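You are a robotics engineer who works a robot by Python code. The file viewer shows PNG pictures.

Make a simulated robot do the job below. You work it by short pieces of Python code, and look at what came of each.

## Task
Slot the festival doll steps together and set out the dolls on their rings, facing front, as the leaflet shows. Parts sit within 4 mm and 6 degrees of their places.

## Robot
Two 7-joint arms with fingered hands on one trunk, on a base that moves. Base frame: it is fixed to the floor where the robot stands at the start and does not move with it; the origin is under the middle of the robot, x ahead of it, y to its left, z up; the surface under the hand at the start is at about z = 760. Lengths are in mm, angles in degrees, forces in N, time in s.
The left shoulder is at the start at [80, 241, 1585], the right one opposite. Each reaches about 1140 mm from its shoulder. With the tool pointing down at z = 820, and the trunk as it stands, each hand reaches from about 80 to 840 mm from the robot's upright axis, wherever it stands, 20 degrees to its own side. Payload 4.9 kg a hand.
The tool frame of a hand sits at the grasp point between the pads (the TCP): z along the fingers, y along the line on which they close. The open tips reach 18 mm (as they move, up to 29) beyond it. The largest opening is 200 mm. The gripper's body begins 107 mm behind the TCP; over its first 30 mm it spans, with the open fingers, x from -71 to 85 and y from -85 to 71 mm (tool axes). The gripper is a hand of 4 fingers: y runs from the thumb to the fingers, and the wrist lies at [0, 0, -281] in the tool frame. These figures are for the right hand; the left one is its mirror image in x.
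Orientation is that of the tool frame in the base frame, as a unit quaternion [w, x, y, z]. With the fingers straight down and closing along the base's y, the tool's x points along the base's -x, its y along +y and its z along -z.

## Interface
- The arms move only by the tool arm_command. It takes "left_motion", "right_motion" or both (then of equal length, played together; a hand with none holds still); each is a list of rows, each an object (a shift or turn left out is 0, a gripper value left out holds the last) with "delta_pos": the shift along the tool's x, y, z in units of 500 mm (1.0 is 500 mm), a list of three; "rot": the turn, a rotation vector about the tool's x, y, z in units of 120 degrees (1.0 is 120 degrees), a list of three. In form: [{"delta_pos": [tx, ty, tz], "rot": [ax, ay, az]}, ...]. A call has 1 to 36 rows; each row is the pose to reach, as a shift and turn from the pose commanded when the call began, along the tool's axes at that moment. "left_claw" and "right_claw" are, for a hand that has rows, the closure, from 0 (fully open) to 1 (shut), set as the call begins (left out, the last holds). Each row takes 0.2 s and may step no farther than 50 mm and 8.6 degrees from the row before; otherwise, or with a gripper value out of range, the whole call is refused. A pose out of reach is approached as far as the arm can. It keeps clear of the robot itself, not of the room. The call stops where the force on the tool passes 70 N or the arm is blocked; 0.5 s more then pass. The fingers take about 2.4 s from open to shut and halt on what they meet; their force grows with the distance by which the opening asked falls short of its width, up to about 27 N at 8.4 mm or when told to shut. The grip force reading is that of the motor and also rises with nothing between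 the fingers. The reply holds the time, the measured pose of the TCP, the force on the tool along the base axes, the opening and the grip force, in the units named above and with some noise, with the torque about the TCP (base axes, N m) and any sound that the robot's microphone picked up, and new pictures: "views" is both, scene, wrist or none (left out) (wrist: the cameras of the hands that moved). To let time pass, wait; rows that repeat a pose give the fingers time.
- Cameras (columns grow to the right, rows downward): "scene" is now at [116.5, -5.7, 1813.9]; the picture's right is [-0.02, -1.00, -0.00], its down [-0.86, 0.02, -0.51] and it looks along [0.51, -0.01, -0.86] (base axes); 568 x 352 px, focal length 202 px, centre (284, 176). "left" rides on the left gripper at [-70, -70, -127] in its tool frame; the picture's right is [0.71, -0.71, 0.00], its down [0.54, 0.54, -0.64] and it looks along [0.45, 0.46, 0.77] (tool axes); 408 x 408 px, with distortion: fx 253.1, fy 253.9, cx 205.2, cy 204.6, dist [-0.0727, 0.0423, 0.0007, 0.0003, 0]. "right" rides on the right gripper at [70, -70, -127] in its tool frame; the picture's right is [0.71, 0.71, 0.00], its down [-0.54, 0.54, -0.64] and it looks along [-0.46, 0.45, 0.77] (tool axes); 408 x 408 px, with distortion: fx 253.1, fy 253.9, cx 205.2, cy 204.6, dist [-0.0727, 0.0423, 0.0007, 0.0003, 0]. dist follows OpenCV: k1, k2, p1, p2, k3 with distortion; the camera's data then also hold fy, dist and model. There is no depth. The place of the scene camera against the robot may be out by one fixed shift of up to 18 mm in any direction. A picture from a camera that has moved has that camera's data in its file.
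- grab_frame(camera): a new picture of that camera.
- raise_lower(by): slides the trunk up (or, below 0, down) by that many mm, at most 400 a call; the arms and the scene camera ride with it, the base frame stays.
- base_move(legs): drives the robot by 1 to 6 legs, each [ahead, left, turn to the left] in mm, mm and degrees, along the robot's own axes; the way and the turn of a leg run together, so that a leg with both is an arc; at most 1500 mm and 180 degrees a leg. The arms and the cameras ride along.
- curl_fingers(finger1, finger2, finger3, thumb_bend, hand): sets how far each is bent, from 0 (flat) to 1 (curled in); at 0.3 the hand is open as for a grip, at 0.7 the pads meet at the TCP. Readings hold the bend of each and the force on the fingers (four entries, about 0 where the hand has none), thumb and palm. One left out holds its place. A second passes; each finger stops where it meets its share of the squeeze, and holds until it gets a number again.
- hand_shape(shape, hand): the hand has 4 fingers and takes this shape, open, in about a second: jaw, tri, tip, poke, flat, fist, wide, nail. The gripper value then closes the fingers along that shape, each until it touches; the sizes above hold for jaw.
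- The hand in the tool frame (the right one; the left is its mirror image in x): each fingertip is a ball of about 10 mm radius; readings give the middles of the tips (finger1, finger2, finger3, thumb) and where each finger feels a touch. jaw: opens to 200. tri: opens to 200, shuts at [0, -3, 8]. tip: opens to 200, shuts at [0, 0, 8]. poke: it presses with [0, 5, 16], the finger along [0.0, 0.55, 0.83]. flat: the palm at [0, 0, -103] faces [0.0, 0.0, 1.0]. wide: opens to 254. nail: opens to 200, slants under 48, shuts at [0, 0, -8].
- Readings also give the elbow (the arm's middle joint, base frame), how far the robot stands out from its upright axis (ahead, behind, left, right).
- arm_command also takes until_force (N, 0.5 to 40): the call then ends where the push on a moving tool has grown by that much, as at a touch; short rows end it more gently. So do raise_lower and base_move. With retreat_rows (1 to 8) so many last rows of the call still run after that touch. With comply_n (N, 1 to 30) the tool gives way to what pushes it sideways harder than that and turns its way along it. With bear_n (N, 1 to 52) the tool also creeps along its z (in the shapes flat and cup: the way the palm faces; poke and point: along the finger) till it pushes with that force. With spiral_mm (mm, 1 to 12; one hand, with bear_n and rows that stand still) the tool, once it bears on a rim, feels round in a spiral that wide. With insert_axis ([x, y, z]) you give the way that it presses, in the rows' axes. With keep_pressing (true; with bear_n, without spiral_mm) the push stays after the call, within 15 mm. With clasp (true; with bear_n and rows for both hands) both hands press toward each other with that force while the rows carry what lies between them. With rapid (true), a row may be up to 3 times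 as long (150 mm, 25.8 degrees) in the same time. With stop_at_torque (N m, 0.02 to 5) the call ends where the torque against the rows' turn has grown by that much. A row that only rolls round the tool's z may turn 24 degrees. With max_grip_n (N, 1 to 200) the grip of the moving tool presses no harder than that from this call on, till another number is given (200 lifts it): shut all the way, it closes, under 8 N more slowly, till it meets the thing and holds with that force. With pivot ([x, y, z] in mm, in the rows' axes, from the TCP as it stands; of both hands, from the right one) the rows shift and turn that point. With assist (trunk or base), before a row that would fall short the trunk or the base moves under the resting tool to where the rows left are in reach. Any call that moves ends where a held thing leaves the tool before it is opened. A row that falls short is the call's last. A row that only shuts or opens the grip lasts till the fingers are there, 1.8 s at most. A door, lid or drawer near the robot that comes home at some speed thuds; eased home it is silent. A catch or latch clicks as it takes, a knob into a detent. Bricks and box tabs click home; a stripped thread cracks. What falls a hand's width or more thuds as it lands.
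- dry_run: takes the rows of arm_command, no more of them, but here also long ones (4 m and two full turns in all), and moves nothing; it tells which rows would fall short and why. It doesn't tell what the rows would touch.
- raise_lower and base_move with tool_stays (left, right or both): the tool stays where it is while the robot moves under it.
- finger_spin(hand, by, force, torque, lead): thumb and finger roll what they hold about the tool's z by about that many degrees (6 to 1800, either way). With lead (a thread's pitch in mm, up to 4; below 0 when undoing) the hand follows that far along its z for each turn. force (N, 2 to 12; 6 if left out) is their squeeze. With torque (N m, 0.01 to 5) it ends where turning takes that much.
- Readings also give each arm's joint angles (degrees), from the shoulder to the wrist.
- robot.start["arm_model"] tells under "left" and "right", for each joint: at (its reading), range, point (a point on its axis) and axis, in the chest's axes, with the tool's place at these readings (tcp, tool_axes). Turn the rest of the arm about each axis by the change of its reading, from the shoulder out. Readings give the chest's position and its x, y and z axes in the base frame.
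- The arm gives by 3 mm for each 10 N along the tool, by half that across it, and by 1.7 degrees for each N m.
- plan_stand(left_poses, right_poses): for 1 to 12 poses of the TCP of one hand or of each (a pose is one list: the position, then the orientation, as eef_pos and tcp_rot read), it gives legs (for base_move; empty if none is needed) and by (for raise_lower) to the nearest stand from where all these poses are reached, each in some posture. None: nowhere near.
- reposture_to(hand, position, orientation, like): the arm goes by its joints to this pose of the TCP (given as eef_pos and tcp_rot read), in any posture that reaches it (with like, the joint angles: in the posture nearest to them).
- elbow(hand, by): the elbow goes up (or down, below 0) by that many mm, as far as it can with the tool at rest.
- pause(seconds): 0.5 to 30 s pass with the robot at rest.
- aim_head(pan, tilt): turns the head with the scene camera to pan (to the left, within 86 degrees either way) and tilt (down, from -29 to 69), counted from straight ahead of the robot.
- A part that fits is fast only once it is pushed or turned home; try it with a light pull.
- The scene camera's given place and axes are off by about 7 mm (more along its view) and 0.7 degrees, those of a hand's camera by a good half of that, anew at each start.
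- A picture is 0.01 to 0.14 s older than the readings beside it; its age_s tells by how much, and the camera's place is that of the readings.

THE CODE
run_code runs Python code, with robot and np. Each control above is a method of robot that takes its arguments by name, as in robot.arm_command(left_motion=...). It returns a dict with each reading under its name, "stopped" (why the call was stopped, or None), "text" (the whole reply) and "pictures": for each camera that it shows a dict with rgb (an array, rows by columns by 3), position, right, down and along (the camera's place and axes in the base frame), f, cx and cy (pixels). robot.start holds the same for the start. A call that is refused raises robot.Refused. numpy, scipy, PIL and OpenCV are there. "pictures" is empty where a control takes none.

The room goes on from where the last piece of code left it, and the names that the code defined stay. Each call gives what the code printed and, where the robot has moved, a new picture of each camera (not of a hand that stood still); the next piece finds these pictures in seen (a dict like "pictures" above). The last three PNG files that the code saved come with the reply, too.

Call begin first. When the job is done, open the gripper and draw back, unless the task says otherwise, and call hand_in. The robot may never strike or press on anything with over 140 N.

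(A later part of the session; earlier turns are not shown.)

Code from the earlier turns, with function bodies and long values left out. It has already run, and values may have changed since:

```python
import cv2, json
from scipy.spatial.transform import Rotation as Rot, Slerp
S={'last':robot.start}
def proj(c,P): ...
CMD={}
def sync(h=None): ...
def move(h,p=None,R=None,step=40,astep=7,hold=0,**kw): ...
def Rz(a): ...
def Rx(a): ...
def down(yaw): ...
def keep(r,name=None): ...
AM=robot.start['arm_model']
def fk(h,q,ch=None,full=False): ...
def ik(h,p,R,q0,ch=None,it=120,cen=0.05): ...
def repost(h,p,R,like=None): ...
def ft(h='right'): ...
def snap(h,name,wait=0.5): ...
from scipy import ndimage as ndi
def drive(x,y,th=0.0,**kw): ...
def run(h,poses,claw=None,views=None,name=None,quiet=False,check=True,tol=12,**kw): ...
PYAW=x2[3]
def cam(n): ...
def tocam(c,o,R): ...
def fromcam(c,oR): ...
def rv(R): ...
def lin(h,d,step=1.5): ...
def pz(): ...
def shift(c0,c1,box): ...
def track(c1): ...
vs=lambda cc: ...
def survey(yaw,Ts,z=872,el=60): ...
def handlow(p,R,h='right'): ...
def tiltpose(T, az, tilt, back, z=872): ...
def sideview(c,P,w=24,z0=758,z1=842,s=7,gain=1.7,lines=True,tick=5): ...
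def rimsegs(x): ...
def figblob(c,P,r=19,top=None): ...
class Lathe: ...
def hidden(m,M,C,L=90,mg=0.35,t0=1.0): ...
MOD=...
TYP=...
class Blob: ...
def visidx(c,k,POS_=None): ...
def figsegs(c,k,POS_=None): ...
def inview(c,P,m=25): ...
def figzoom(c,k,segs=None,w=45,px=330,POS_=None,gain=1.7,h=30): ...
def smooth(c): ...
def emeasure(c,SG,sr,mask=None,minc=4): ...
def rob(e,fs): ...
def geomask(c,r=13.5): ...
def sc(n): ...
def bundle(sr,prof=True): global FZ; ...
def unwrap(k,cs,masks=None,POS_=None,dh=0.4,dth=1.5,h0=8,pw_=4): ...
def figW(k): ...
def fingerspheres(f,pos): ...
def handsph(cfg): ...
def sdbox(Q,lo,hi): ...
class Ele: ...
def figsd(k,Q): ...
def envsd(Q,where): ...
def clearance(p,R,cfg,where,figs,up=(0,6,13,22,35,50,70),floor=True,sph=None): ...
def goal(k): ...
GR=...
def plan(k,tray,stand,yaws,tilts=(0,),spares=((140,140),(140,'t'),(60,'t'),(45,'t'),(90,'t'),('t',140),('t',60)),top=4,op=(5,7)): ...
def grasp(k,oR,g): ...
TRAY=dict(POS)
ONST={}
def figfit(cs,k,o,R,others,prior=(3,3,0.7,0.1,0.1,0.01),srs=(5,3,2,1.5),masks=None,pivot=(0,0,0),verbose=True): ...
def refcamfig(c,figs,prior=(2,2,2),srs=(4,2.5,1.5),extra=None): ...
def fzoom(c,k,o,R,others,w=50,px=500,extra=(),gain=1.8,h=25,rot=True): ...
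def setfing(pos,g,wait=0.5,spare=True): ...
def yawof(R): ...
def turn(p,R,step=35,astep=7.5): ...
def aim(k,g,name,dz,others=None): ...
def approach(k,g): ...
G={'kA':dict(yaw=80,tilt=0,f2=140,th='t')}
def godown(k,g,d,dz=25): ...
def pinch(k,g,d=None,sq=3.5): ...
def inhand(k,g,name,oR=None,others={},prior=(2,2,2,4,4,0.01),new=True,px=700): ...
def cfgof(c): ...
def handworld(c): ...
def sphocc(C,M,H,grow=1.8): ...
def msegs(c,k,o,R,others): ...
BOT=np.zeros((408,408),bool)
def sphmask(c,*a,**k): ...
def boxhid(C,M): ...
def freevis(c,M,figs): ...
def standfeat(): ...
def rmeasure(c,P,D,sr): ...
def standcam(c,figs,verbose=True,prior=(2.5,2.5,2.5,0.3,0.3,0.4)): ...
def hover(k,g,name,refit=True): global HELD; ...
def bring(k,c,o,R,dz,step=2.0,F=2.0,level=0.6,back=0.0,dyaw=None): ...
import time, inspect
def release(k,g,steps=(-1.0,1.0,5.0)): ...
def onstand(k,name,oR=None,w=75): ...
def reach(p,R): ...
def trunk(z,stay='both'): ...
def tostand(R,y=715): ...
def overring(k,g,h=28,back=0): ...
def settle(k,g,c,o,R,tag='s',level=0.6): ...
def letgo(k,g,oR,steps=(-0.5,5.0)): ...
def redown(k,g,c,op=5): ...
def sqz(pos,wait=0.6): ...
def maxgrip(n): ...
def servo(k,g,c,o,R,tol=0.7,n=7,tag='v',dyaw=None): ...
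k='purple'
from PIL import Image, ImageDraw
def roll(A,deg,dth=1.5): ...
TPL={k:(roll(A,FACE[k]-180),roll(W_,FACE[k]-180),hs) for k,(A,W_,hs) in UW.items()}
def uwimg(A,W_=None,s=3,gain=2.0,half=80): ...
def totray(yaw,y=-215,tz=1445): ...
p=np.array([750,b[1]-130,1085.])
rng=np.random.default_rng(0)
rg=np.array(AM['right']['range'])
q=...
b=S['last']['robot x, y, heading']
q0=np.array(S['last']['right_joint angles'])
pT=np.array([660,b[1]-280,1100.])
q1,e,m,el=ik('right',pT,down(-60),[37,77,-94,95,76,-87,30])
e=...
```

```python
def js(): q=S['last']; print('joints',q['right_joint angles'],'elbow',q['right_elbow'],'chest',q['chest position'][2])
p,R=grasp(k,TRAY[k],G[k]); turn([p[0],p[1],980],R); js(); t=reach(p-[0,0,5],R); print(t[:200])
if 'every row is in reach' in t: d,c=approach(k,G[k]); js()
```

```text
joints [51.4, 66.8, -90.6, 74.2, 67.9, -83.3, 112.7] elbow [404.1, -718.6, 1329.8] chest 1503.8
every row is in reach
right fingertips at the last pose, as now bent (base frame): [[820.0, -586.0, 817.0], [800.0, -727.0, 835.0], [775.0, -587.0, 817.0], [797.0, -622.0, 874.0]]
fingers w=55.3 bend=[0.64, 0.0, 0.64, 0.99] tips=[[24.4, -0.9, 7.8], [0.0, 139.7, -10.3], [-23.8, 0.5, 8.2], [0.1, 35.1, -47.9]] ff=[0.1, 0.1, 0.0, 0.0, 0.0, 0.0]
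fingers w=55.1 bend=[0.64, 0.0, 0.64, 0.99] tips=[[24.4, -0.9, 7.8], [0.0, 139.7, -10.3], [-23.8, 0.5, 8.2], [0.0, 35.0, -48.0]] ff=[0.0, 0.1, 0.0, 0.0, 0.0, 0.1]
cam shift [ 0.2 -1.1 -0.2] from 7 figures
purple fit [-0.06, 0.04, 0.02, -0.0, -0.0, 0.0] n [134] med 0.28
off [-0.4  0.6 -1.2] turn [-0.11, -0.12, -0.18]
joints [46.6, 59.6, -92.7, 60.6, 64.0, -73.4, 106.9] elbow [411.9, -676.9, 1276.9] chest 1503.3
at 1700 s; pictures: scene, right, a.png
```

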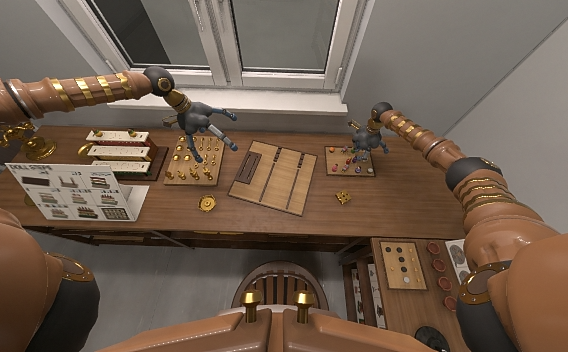

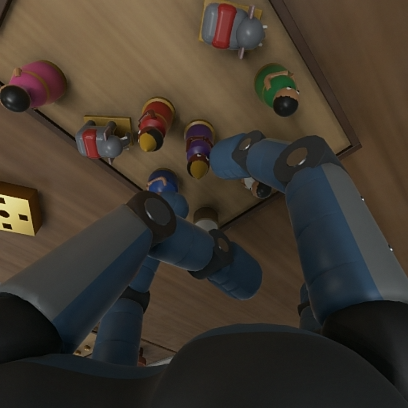

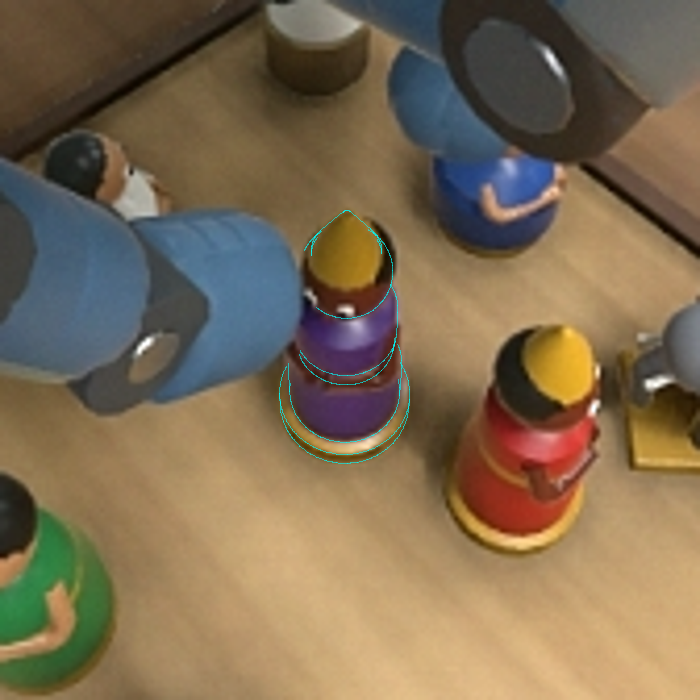

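```python
def uw1(k,cs,o,R,others={},pw_=2):
    ms=[]
    for c in cs:
        m=BOT.copy(); H=handworld(c); 
        for P in H:
            z=(P[:3]-c['position'])@c['along']
            if z>20 and np.linalg.norm(P[:3]-c['position'])<np.linalg.norm(o+R@[0,0,MOD[TYP[k]].head[0]]-c['position'])-4:
                u,v=proj(c,P[:3])[0]
                if -100<u<508 and -100<v<508:
                    mm=m.astype(np.uint8); cv2.circle(mm,(int(u),int(v)),int(P[3]*253/z),1,-1); m=mm.astype(bool)
        ms.append(m)
    A,W_,hs=unwrap(k,cs,ms,{**others,k:(o,R)},pw_=pw_); return roll(A,-180),roll(W_,-180),hs
def hp(A,W_):
    V=(W_>0.01*W_.max()).astype(float); L=np.log(A+12); out=[]
    for ch in range(3):
        out.append((L[...,ch]-ndi.gaussian_filter1d(L[...,ch]*V,10,axis=1,mode='wrap')/(ndi.gaussian_filter1d(V,10,axis=1,mode='wrap')+1e-6))*V)
    return np.stack(out,-1),ndi.binary_erosion(V>0,iterations=1).astype(float)
def bands(k,hs):
    h=MOD[TYP[k]].head[0]; return {'eyes':(hs>h-2.5)&(hs<h+3.2),'arms':(hs<h-10.5)&(hs>h-(19 if TYP[k]=='sit' else 29))}
def peak(xs,ys):
    j=int(np.clip(np.argmax(ys),1,len(ys)-2)); return xs[j]+0.5*(ys[j-1]-ys[j+1])/(ys[j-1]-2*ys[j]+ys[j+1]-1e-12)*(xs[1]-xs[0]),ys[j]
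def match(k,U,T=None,sym=False,rng_=24):
    A,V=hp(U[0],U[1]); out={}
    if sym: B,VB=np.roll(A[:,::-1],1,1),np.roll(V[:,::-1],1,1)
    else: T=T or TPL[k]; B,VB=hp(T[0],T[1])
    for n,m in bands(k,U[2]).items():
        xs=np.arange(-rng_,rng_+1); ys=[]
        for s in xs:
            Bs,Vs=np.roll(B[m],s,1),np.roll(VB[m],s,1); w=V[m]*Vs
            if sym: w=w*(np.abs(np.arange(240)-120-s/2)<(30 if n=='eyes' else 48))
            w=w[...,None]; ys.append((A[m]*Bs*w).sum()/np.sqrt((A[m]**2*w).sum()*(Bs**2*w).sum()+1e-9))
        x,y=peak(xs,np.array(ys)); out[n]=(round(float(x*1.5/(2 if sym else 1)),1),round(float(y),2))
    return out
def stack(ims,name='b.png'):
    W_=Image.new('RGB',(sum(i.size[0]+6 for i in ims),max(i.size[1] for i in ims))); x=0
    for i in ims: W_.paste(i,(x,0)); x+=i.size[0]+6
    W_.save(name)
import cv2
U0=uw1(k,[c],*figfit([c],k,*TRAY[k],TRAY,prior=(2,2,0.3,0.05,0.05,0.01),srs=(2,1.5)),TRAY); print(match(k,U0))
d,c=godown(k,G[k],d)
oR=figfit([c],k,*TRAY[k],TRAY,prior=(2,2,0.3,0.05,0.05,0.01),srs=(2,1.5)); U1=uw1(k,[c],*oR,TRAY); print(match(k,U1),match(k,U1,U0))
stack([uwimg(TPL[k][0]),uwimg(U0[0]),uwimg(U1[0])])
```

```text
purple fit [-0.07, 0.05, 0.02, -0.0, -0.0, 0.0] n [135] med 0.28
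{'eyes': (1.0, 0.91), 'arms': (-4.8, 0.35)}
cam shift [ 0.3 -2.   0.9] from 6 figures
purple fit [0.0, -0.11, 0.0, -0.0, -0.0, -0.0] n [128] med 0.26
off [-0.9 -0.4  1.9] turn [-0.12, -0.12, -0.18]
purple fit [-0.0, -0.11, 0.0, -0.0, -0.0, -0.0] n [128] med 0.26
{'eyes': (0.4, 0.92), 'arms': (-4.5, 0.42)} {'eyes': (-0.6, 0.93), 'arms': (0.3, 0.71)}
at 1704 s; pictures: scene, right, a.png, b.png
```

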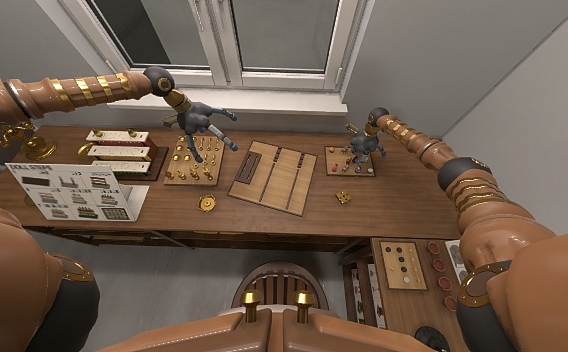

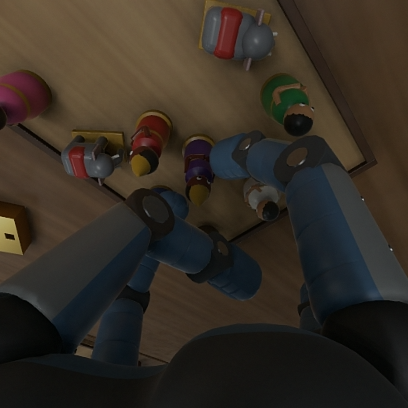

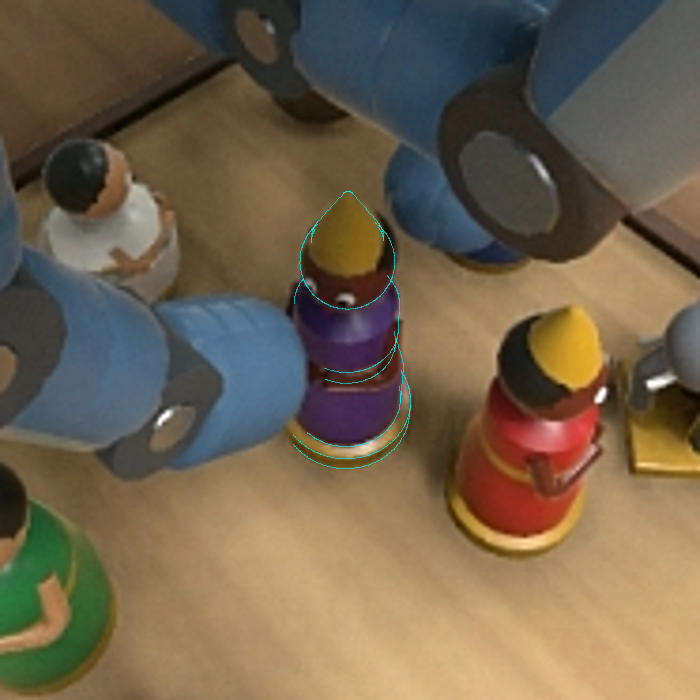

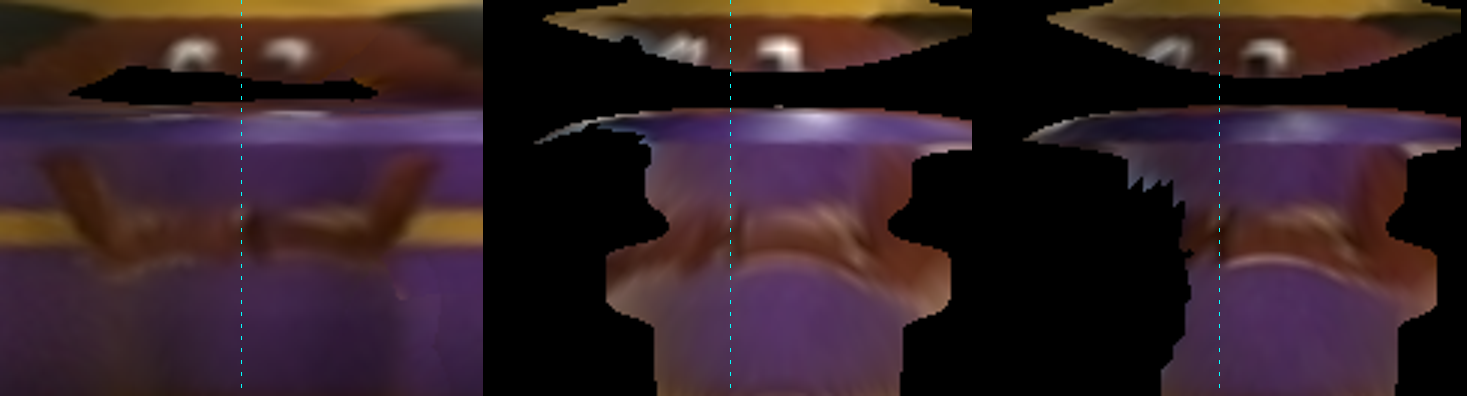

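```python
def pinch2(k,g,d=None,sq=3.5):
    if d is not None and np.abs(d).max()>0.7: run('right',lin('right',d,1.0),quiet=True)
    r=GR[TYP[k]][1]+9; sqz(r+1.5,0.5); f=sqz(r-sq,0.8)
    if f<1.5: f=sqz(r-sq-1.0,0.8)
    return f
def twist(k,c,o,R,U=None,others={}):
    U2=uw1(k,[c],o,R,others); m=match(k,U2); print('facing vs template',m,'vs before',match(k,U2,U) if U else None); stack([uwimg(TPL[k][0])]+([uwimg(U[0])] if U else [])+[uwimg(U2[0])]); return U2
f=pinch2(k,G[k],d*0.7)
assert f>1.5
run('right',lin('right',[0,0,12],1.0),quiet=True); keep(robot.pause(seconds=0.5))
HELD=inhand(k,G[k],k+'_d',others=TRAY); c=cam(k+'_d'); U2=twist(k,c,*fromcam(c,HELD),U1)
```

```text
pos 18.9 0.1 0.1 [-0.27, -0.29, -0.11] [20.0, 0.1, 8.2] [-19.2, 0.5, 7.8] None
pos 13.9 1.9 1.9 [0.33, -0.15, 0.64] [18.2, 1.0, 9.8] [-15.5, -1.3, 8.4] [[9.2, 0.1, 8.5], None, [-7.9, 0.5, 9.1], None]
purple fit [-0.49, -0.36, 0.53, -2.69, 1.84, 0.0] n [103] med 0.36
grip point in tool [-0.5  0.3 10.5] axis [2.  2.6] base z 777.4 [1.7, 0.0, 1.8, 0.1, 0.0, 0.0] [[9.3, 0.2, 8.7], None, [-7.7, -1.5, 8.2], None] [0.39, 0.21, -0.36]
facing vs template {'eyes': (-1.6, 0.69), 'arms': (28.4, 0.18)} vs before {'eyes': (-3.2, 0.69), 'arms': (27.9, 0.18)}
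at 1713 s; pictures: scene, right, a.png, b.png
```

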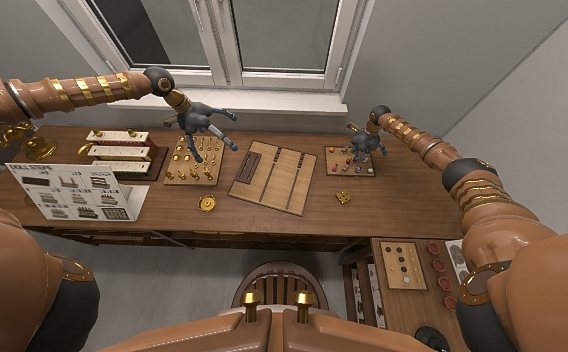

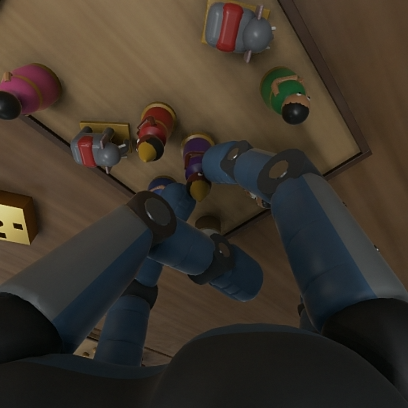

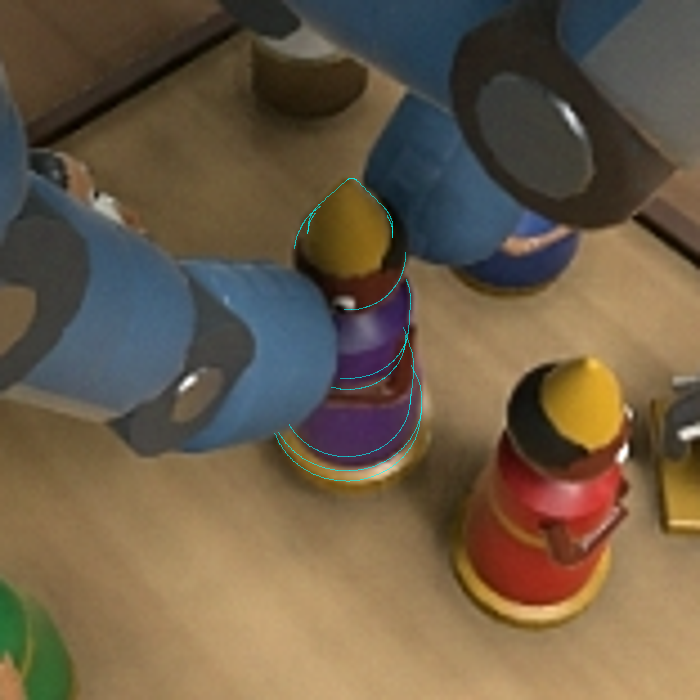

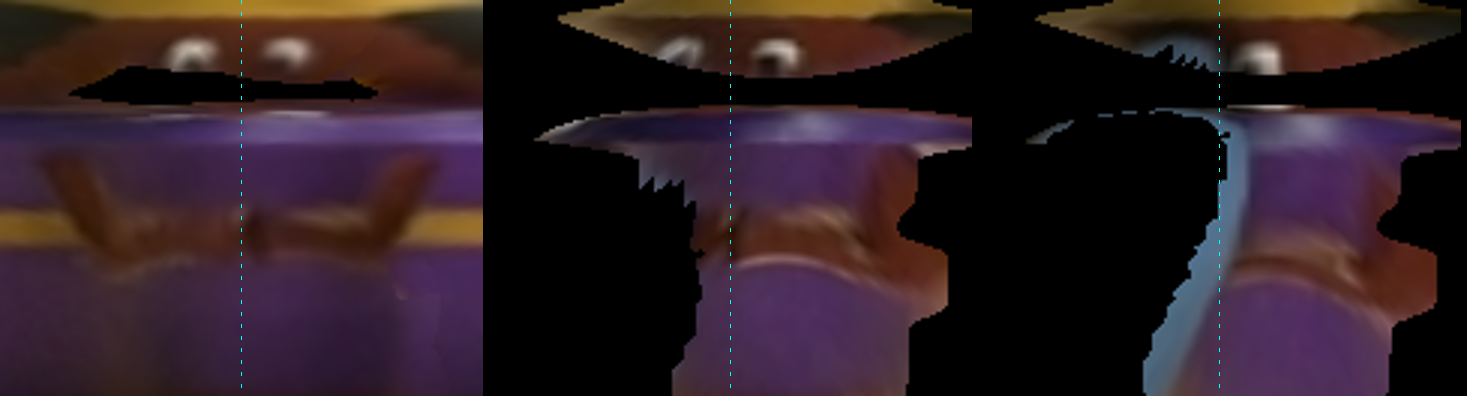

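```python
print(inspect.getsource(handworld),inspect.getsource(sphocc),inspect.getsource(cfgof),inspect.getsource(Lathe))
maxgrip(7); q=keep(robot.pause(seconds=0.7)); print(q['right_finger forces'],q['right_mean force'],q['right_fingertips'][0],q['right_fingertips'][2])
_hw=handworld
def handworld(c,mg=2.0):
    H=_hw(c).copy(); H[:,3]+=mg; return H
HELD=inhand(k,G[k],k+'_d',others=TRAY,prior=(1.5,1.5,1.5,2,2,0.01)); c=cam(k+'_d'); U2=twist(k,c,*fromcam(c,HELD),U1)
```

```text
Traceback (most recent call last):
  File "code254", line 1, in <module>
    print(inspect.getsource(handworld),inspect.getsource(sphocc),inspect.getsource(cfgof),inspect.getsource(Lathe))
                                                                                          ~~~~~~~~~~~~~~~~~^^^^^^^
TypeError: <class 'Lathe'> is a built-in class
at 1713 s; pictures: none, as the robot has not moved
```

```python
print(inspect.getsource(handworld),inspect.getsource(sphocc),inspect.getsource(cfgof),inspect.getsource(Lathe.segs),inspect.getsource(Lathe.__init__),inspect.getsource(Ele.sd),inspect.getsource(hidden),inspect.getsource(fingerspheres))
maxgrip(7); q=keep(robot.pause(seconds=0.7)); print(q['right_finger forces'],q['right_mean force'],q['right_fingertips'][0],q['right_fingertips'][2])
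_hw=handworld
def handworld(c,mg=2.0):
    H=_hw(c).copy(); H[:,3]+=mg; return H
HELD=inhand(k,G[k],k+'_d',others=TRAY,prior=(1.5,1.5,1.5,2,2,0.01)); c=cam(k+'_d'); U2=twist(k,c,*fromcam(c,HELD),U1)
```

```text
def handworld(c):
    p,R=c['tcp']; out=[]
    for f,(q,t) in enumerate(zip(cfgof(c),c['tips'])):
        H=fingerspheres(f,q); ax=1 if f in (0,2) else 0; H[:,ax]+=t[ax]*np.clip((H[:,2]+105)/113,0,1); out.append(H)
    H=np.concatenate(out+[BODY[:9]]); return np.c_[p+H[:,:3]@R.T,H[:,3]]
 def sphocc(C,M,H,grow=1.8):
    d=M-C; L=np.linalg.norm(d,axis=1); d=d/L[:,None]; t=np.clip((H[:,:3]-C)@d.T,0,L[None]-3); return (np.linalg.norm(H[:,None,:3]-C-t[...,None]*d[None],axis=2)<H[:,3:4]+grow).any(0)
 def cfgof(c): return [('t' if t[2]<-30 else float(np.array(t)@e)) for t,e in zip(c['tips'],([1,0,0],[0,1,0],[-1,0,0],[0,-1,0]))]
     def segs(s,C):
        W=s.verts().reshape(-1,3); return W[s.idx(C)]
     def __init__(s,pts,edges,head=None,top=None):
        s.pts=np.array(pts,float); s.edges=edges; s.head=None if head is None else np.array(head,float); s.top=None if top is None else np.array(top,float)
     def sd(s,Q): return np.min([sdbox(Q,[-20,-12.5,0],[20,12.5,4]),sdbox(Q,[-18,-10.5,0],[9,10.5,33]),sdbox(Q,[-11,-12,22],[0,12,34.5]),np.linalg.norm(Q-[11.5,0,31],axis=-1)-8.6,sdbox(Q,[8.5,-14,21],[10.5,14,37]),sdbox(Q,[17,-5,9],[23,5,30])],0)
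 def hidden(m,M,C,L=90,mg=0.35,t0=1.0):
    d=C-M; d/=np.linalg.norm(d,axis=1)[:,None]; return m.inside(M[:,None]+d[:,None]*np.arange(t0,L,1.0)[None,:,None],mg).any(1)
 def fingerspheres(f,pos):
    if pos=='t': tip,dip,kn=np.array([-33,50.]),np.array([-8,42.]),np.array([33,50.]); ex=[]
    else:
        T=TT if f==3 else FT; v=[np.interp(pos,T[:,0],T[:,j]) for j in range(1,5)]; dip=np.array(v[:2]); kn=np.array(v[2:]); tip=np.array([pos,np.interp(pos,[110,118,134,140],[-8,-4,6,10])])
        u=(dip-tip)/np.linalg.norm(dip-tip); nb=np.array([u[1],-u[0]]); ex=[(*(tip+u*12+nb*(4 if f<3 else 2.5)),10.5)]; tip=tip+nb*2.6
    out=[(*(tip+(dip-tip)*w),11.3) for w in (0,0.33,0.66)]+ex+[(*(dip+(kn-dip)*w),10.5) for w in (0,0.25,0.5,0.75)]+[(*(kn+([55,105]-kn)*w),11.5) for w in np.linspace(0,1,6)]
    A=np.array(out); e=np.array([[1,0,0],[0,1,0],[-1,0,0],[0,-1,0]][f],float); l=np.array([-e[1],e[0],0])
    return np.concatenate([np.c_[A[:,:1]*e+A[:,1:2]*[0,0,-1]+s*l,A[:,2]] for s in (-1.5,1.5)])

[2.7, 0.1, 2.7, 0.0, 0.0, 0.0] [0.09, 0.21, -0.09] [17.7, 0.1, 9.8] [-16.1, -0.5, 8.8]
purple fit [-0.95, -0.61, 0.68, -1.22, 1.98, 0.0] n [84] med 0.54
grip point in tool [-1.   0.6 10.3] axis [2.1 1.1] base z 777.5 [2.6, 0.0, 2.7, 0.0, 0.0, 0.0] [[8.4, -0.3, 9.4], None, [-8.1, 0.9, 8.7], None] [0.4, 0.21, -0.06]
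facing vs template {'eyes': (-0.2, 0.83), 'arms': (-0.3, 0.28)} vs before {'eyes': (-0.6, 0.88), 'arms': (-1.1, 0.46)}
at 1714 s; pictures: scene, a.png, b.png
```

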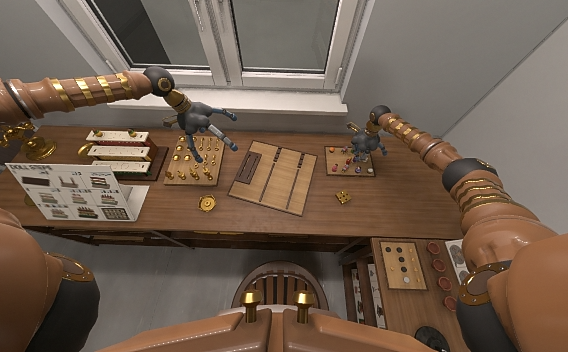

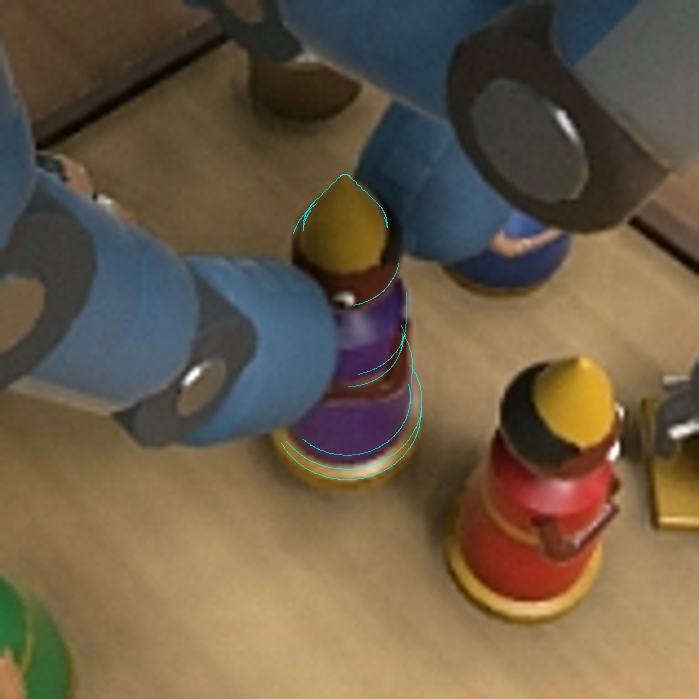

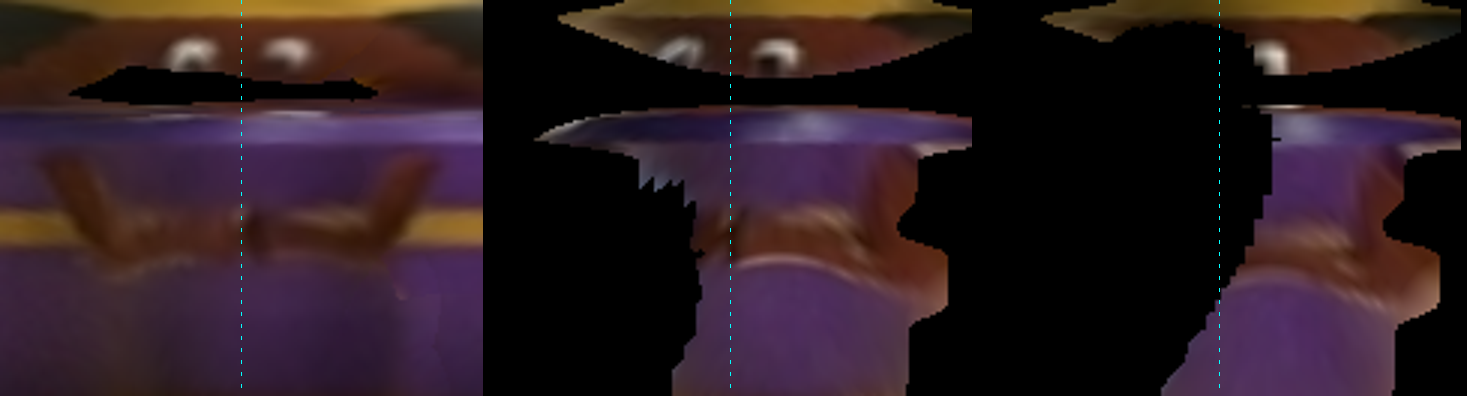

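```python
def escore(c,SG):
    Gs=smooth(c); a=proj(c,SG[:,0]); b=proj(c,SG[:,1]); p=(a+b)/2; t=b-a; t/=np.linalg.norm(t,axis=1)[:,None]+1e-9; n=np.c_[-t[:,1],t[:,0]]
    X=np.stack([p+0.5*n,p-0.5*n]); pr=np.stack([ndi.map_coordinates(Gs[...,ch],[X[...,1],X[...,0]],order=3,prefilter=False,mode='nearest') for ch in range(3)],-1)
    d=pr[0]-pr[1]; dm=d.mean(-1,keepdims=True); return np.sqrt(np.sqrt((dm**2)[...,0]+3*((d-dm)**2).mean(-1))).mean()
_figfit=figfit
def figfit2(c,k,o,R,others,prior,pivot,span=5,verbose=True):
    pv=np.array(pivot,float); o,R=_figfit([c],k,o,R,others,prior=prior,pivot=pv,srs=(3,2),verbose=False); SG=msegs(c,k,o,R,others); sc=[]
    for a in np.arange(-span,span+0.1,0.75):
        for b in np.arange(-span,span+0.1,0.75):
            Rr=Rot.from_rotvec(np.radians([a,b,0])).as_matrix()@R; oo=o+R@pv-Rr@pv; sc.append((escore(c,oo+SG@Rr.T),a,b,oo,Rr))
    sc.sort(key=lambda x:-x[0]); s0=escore(c,o+SG@R.T); _,a,b,oo,Rr=sc[0]
    o2,R2=_figfit([c],k,oo,Rr,others,prior=prior,pivot=pv,srs=(1.25,1.0,1.0),verbose=verbose)
    if verbose: print('  coarse',a,b,'score',round(s0,2),'->',round(sc[0][0],2),round(escore(c,o2+SG@R2.T),2))
    return o2,R2
def inhand(k,g,name,oR=None,others={},prior=(1.5,1.5,1.5,3,3,0.01),new=True,px=700):
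    c=cam(snap('right',name) if new else name); p,Rt=c['tcp']; pv=np.array(g.get('at',GR[TYP[k]][0]),float)
    if oR is None: R=Rt@(down(g['yaw'])@Rx(g.get('tilt',0))).T; o=p+Rt@[0,0,10.5]-R@pv
    else: o,R=fromcam(c,oR)
    o,R=figfit2(c,k,o,R,others,prior,pv)
    q=S['last']; print('grip point in tool',(Rt.T@(o+R@pv-p)).round(1),'axis',np.degrees(R[:2,2]).round(1),'base z',o[2].round(1),q['right_finger forces'],q.get('right_touch'),q.get('right_mean force'))
    fzoom(c,k,o,R,others,w=60,px=px).save('a.png'); return tocam(c,o,R)
def handworld(c,mg=1.2):
    H=_hw(c).copy(); H[:,3]+=mg; return H
HELD=inhand(k,G[k],k+'_d',others=TRAY,new=False); U2=twist(k,c,*fromcam(c,HELD),U1)
```

```text
purple fit [-0.05, 0.0, 0.06, -0.2, -0.24, 0.0] n [90] med 0.14
  coarse 0.25 0.25 score 3.07 -> 3.05 3.07
grip point in tool [-0.5  0.2  9.8] axis [ 0.3 -0.2] base z 778.0 [2.6, 0.0, 2.7, 0.0, 0.0, 0.0] [[8.4, -0.3, 9.4], None, [-8.1, 0.9, 8.7], None] [0.4, 0.21, -0.06]
facing vs template {'eyes': (1.2, 0.8), 'arms': (-1.8, 0.36)} vs before {'eyes': (0.1, 0.85), 'arms': (0.8, 0.65)}
at 1714 s; pictures: a.png, b.png
```

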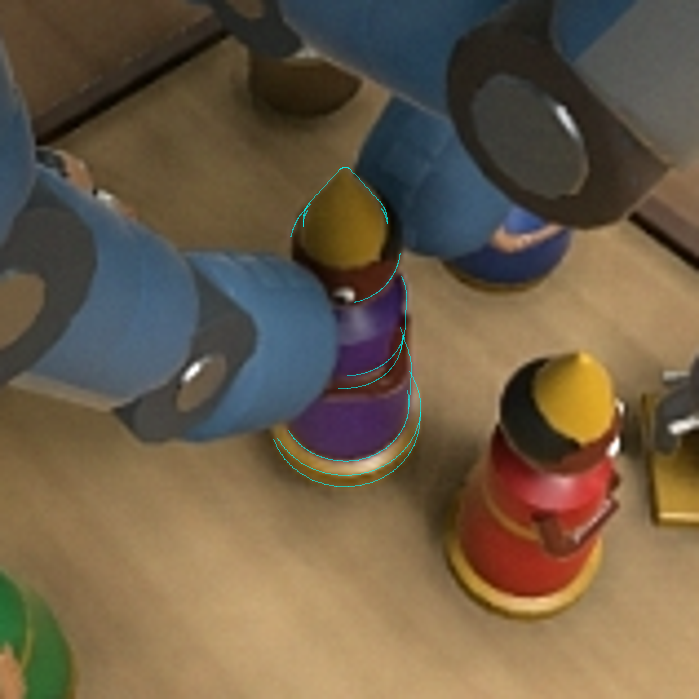

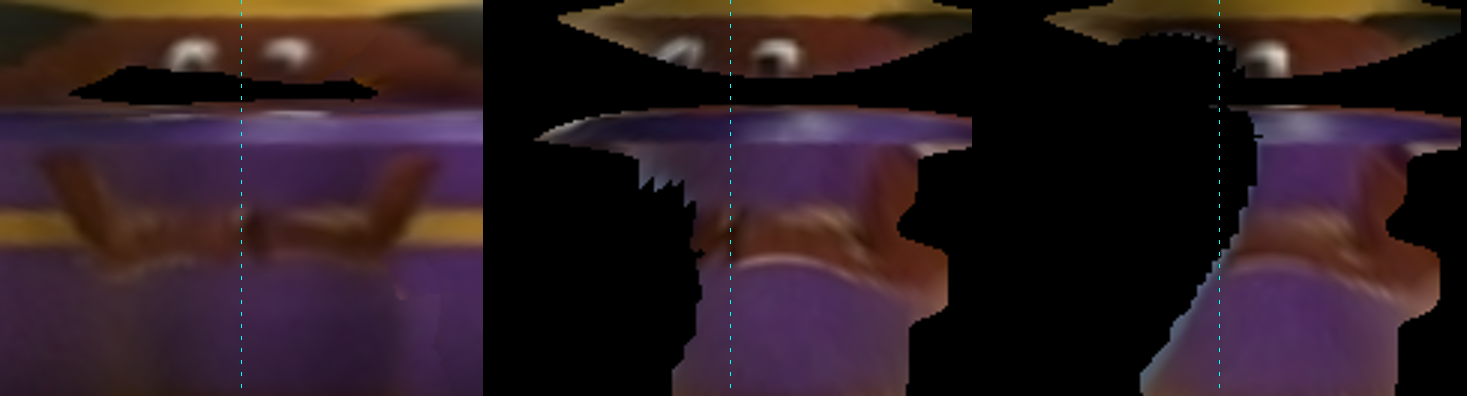

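```python
def hover(k,g,name,refit=True,span=2.25):
    global HELD
    c=cam(snap('right',name)); o,R=fromcam(c,HELD); pv=np.array(g.get('at',GR[TYP[k]][0]),float)
    c=standcam(c,{**ONST,k:(o,R)},verbose=False); o,R=fromcam(c,HELD)
    if refit: o,R=figfit2(c,k,o,R,ONST,(0.7,0.7,0.7,1.5,1.5,2 if TYP[k]=='ele' else 0.01),pv,span=span,verbose=False); HELD=tocam(c,o,R)
    go,gR=goal(k); q=S['last']; print('base off',(Rz(-PYAW)@(o-go)).round(1),'turn',rv(R@gR.T),q['right_finger forces'][0:3:2],q['right_mean force'],q['right_fingertips'][0],q['right_fingertips'][2])
    fzoom(c,k,o,R,ONST,w=75,px=750,extra=c['rings'],gain=1.4).save('a.png'); return c,o,R
def xyfit(cs,k,o,R,others,span=3.5,verbose=True):
    SGs=[msegs(c,k,o,R,others) for c in cs]; sc=[]
    for a in np.arange(-span,span+0.1,0.5):
        for b in np.arange(-span,span+0.1,0.5): sc.append((sum(escore(c,o+[a,b,0]+SG@R.T) for c,SG in zip(cs,SGs) if len(SG)),a,b))
    _,a,b=max(sc); return _figfit(cs,k,o+[a,b,0],R,others,prior=(2,2,0.1,0.01,0.01,4 if TYP[k]=='ele' else 0.01),srs=(1.5,1.25,1.0),verbose=verbose)
def onstand(k,name,oR=None,w=75):
    c=cam(snap('right',name)); o,R=oR or ONST.get(k,goal(k))
    c=standcam(c,{**ONST,k:(o,R)},verbose=False); o=np.r_[o[:2],goal(k)[0][2]]; R=Rz(np.degrees(np.arctan2(R[1,0],R[0,0])))
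    o,R=xyfit([c],k,o,R,ONST); ONST[k]=(o,R)
    go,gR=goal(k); print(k,'stands off',(Rz(-PYAW)@(o-go)).round(1),'turn',rv(R@gR.T)); fzoom(c,k,o,R,ONST,w=w,px=750,extra=c['rings'],gain=1.4).save('a.png'); return c
def lowelbow(lim=-40):
    q=S['last']; e=q['right_elbow'][2]-q['chest position'][2]
    if e>lim: keep(robot.elbow(hand='right',by=float(lim-50-e))); sync('right'); js()
def tostand(R,y=715):
    run('right',lin('right',[0,0,75],6),quiet=True); p=CMD['right'][0]
    move('right',[p[0],p[1],990],step=20,quiet=True); b=S['last']['robot x, y, heading']
    turn([750,b[1]-170,1085],R,step=25,astep=5); trunk(1505); lowelbow(); drive(50,y); print(ft('right')); js()
del TRAY[k]; tostand(grasp(k,goal(k),G[k])[1]); overring(k,G[k]); c,o,R=hover(k,G[k],k+'_e'); U2=twist(k,c,o,R,U1); js()
```

```text
base [59.9, 704.6, -1.5] None L [ 729.6  961.5 1074.5] R [ 770.4  518.5 1085.1]
fingers w=54.3 bend=[0.66, 0.0, 0.67, 0.99] tips=[[17.7, 0.1, 9.8], [0.0, 139.7, -10.3], [-16.1, -0.5, 8.8], [-0.5, 34.3, -48.0]] ff=[2.6, 0.1, 2.6, 0.0, 0.1, 0.0]
joints [39.0, 80.5, -97.6, 94.2, 79.9, -83.0, -12.9] elbow [494.1, 206.5, 1425.1] chest 1503.9
base off [ 1.3  1.4 28.4] turn [-0.19, 0.13, -0.03] [2.6, 2.6] [-0.13, 0.23, -0.22] [17.7, 0.1, 9.8] [-16.1, -0.5, 8.8]
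facing vs template {'eyes': (1.8, 0.6), 'arms': (0.1, 0.3)} vs before {'eyes': (-0.4, 0.65), 'arms': (0.4, 0.41)}
joints [15.5, 75.3, -96.8, 70.0, 78.0, -78.4, -14.2] elbow [556.7, 374.8, 1387.8] chest 1505.2
at 1740 s; pictures: scene, right, left, a.png, b.png
```

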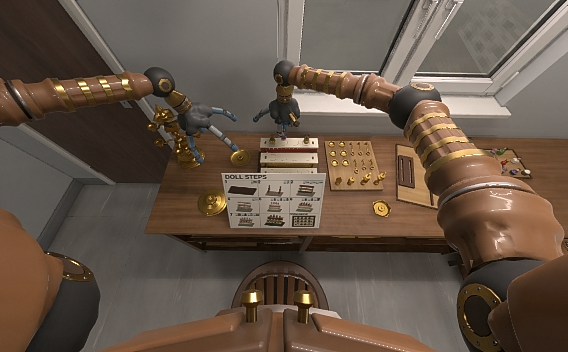

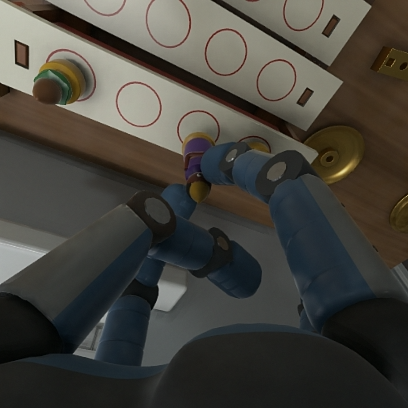

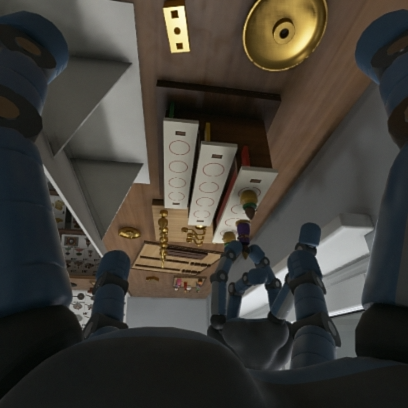

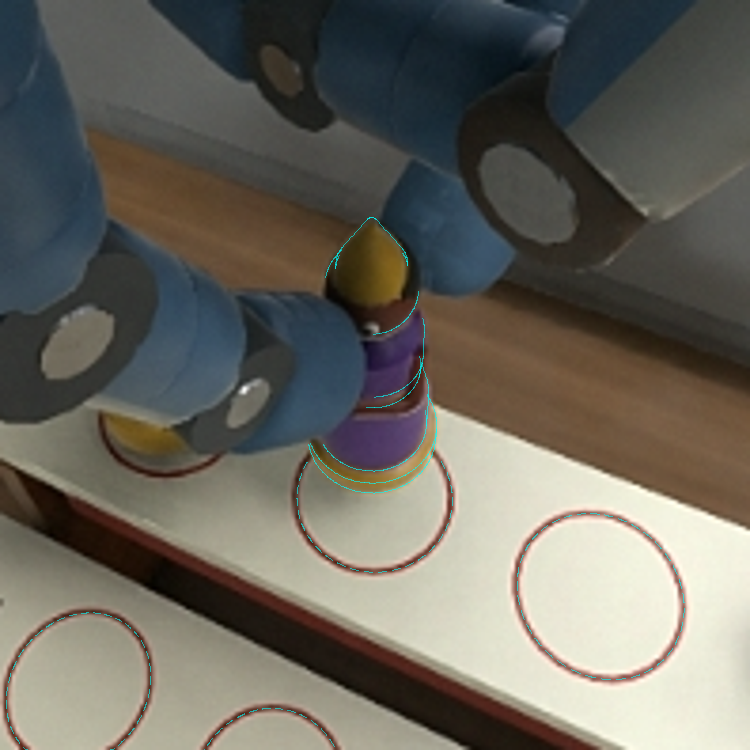

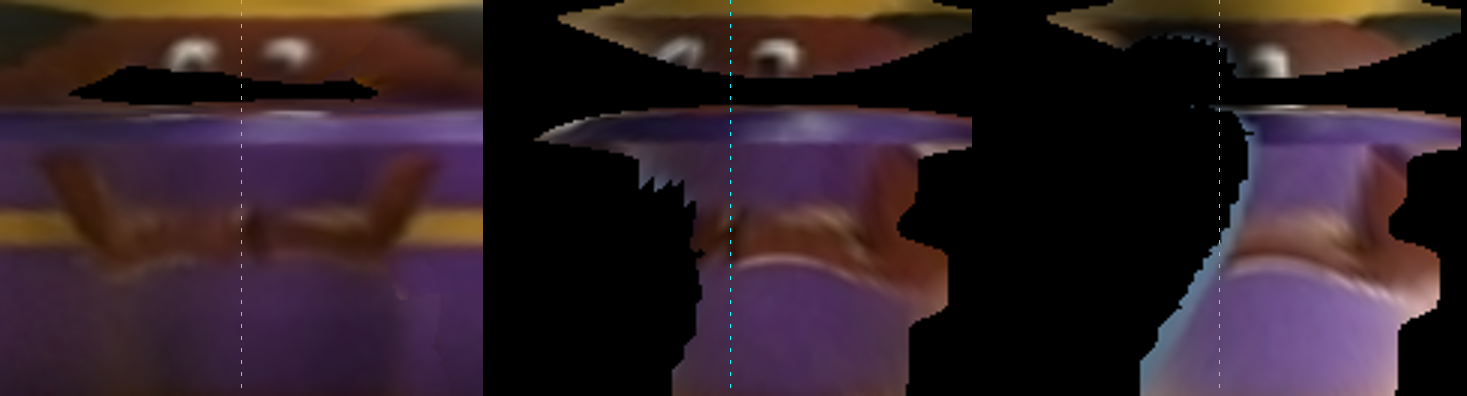

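```python
def setdown(k,g,c,o,R,level=0.6,dyaw=None,back=0):
    r=bring(k,c,o,R,3,level=level,dyaw=dyaw); assert not r['stopped'],r['stopped']
    keep(robot.pause(seconds=0.5)); c,o,R=hover(k,g,k+'_s1'); return servo(k,g,c,o,R)
c,o,R=setdown(k,G[k],c,o,R); U2=twist(k,c,o,R,U1)
```

```text
base off [-1.4 -1.4  2.1] turn [-0.36, -0.0, -0.04] [2.6, 2.6] [0.3, 0.06, -0.27] [17.7, 0.1, 9.8] [-16.1, -0.5, 8.8]
base off [ 0.6 -0.2  0.8] turn [-0.34, 0.03, -0.04] [2.7, 2.6] [0.2, -0.09, -0.21] [17.7, 0.1, 9.8] [-16.1, -0.5, 8.8]
base off [0.2 0.5 0.1] turn [-0.35, 0.04, -0.04] [2.6, 2.6] [0.08, -0.06, 0.01] [17.7, 0.1, 9.8] [-16.1, -0.5, 8.8]
facing vs template {'eyes': (1.5, 0.61), 'arms': (-0.0, 0.3)} vs before {'eyes': (-0.4, 0.66), 'arms': (0.6, 0.43)}
at 1749 s; pictures: scene, right, a.png, b.png
```

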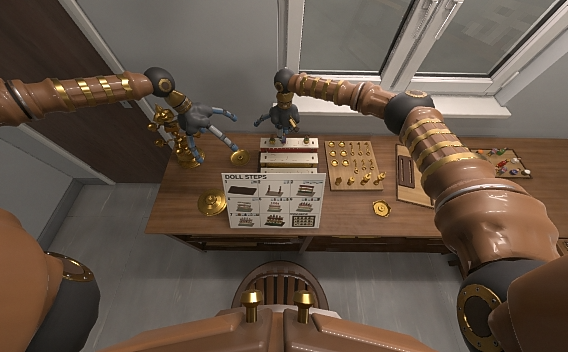

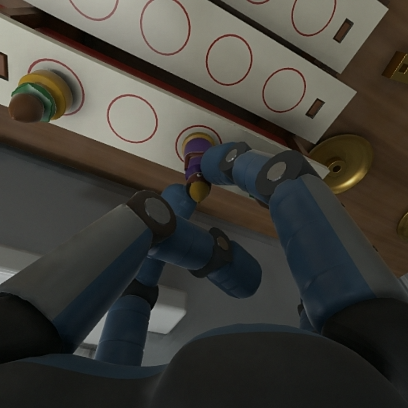

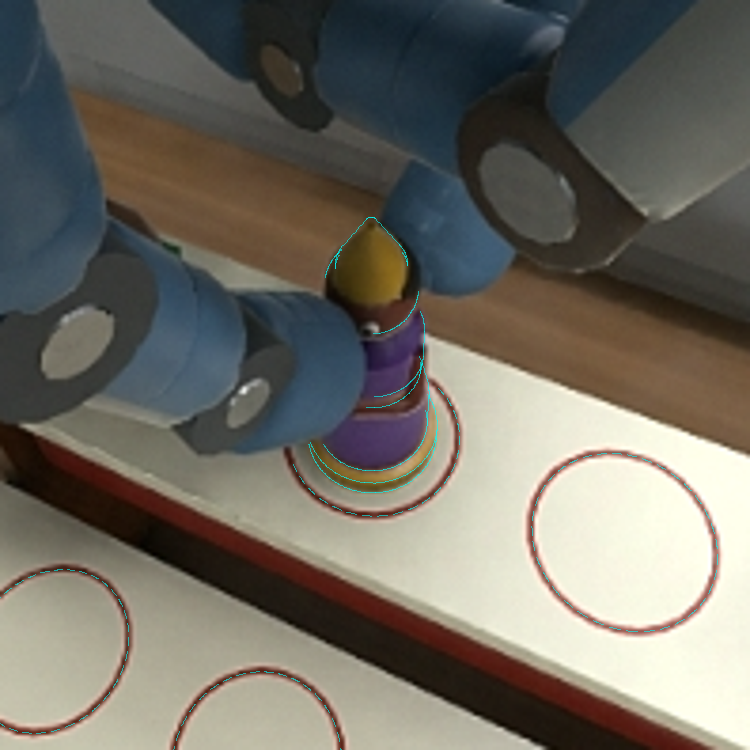

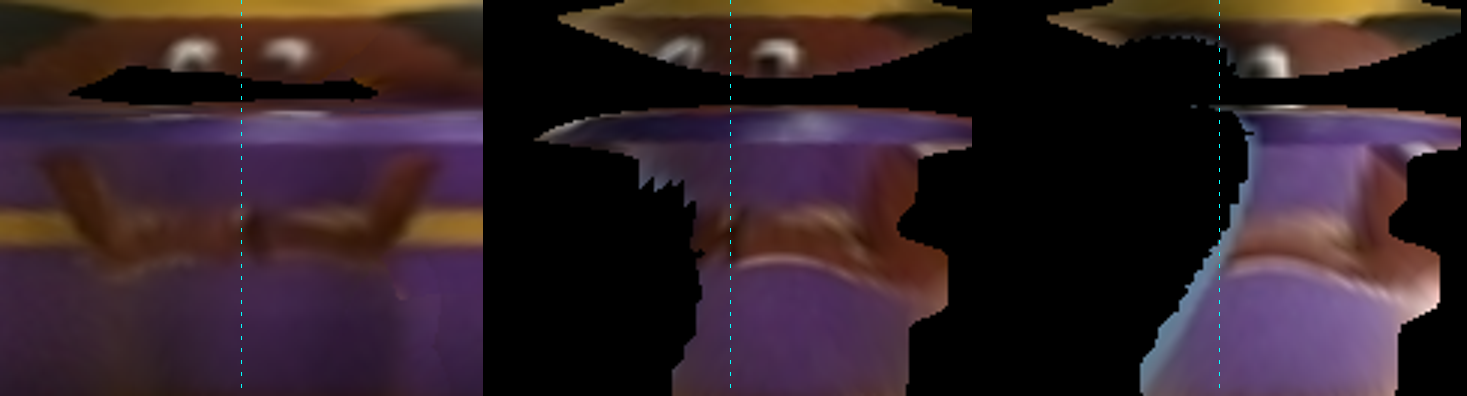

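```python
def letgo(k,g,oR,steps=(0.5,5.5),U=None):
    r=GR[TYP[k]][1]+9
    for s in steps: sqz(r+s,0.5)
    c=onstand(k,k+'_r1',oR)
    if k in TPL: twist(k,c,*ONST[k],U)
    r=run('right',lin('right',[0,0,24],2.0),until_force=2.0,quiet=True); assert not r['stopped'],r['stopped']
    if k in TPL: c=onstand(k,k+'_r3'); U_=uw1(k,[c],*ONST[k]); print('facing',match(k,U_))
    run('right',lin('right',[0,0,20],5.0),quiet=True); return onstand(k,k+'_r2')
c=letgo(k,G[k],(o,R),U=U1)
```

```text
pos 17.9 0.0 0.0 [0.06, 0.28, 0.01] [20.2, 0.4, 8.7] [-19.8, -0.8, 8.3] None
pos 22.9 0.1 0.0 [0.01, 0.12, -0.17] [25.3, -0.2, 9.3] [-25.2, -0.3, 8.0] None
purple fit [0.18, -0.1, 0.01, -0.0, 0.0, 0.0] n [110] med 0.2
purple stands off [-0.1  0.4  0. ] turn [-0.0, 0.0, -0.04]
facing vs template {'eyes': (2.2, 0.88), 'arms': (-2.8, 0.38)} vs before {'eyes': (1.5, 0.92), 'arms': (1.3, 0.73)}
purple fit [-0.12, 0.15, 0.01, -0.0, 0.0, 0.0] n [117] med 0.25
purple stands off [-0.3  0.5  0. ] turn [-0.0, 0.0, -0.04]
facing {'eyes': (3.1, 0.89), 'arms': (0.1, 0.19)}
purple fit [-0.09, -0.07, 0.0, 0.0, 0.0, 0.0] n [135] med 0.2
purple stands off [-0.4  0.4  0. ] turn [0.0, 0.0, -0.04]
at 1757 s; pictures: scene, right, b.png, a.png
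```

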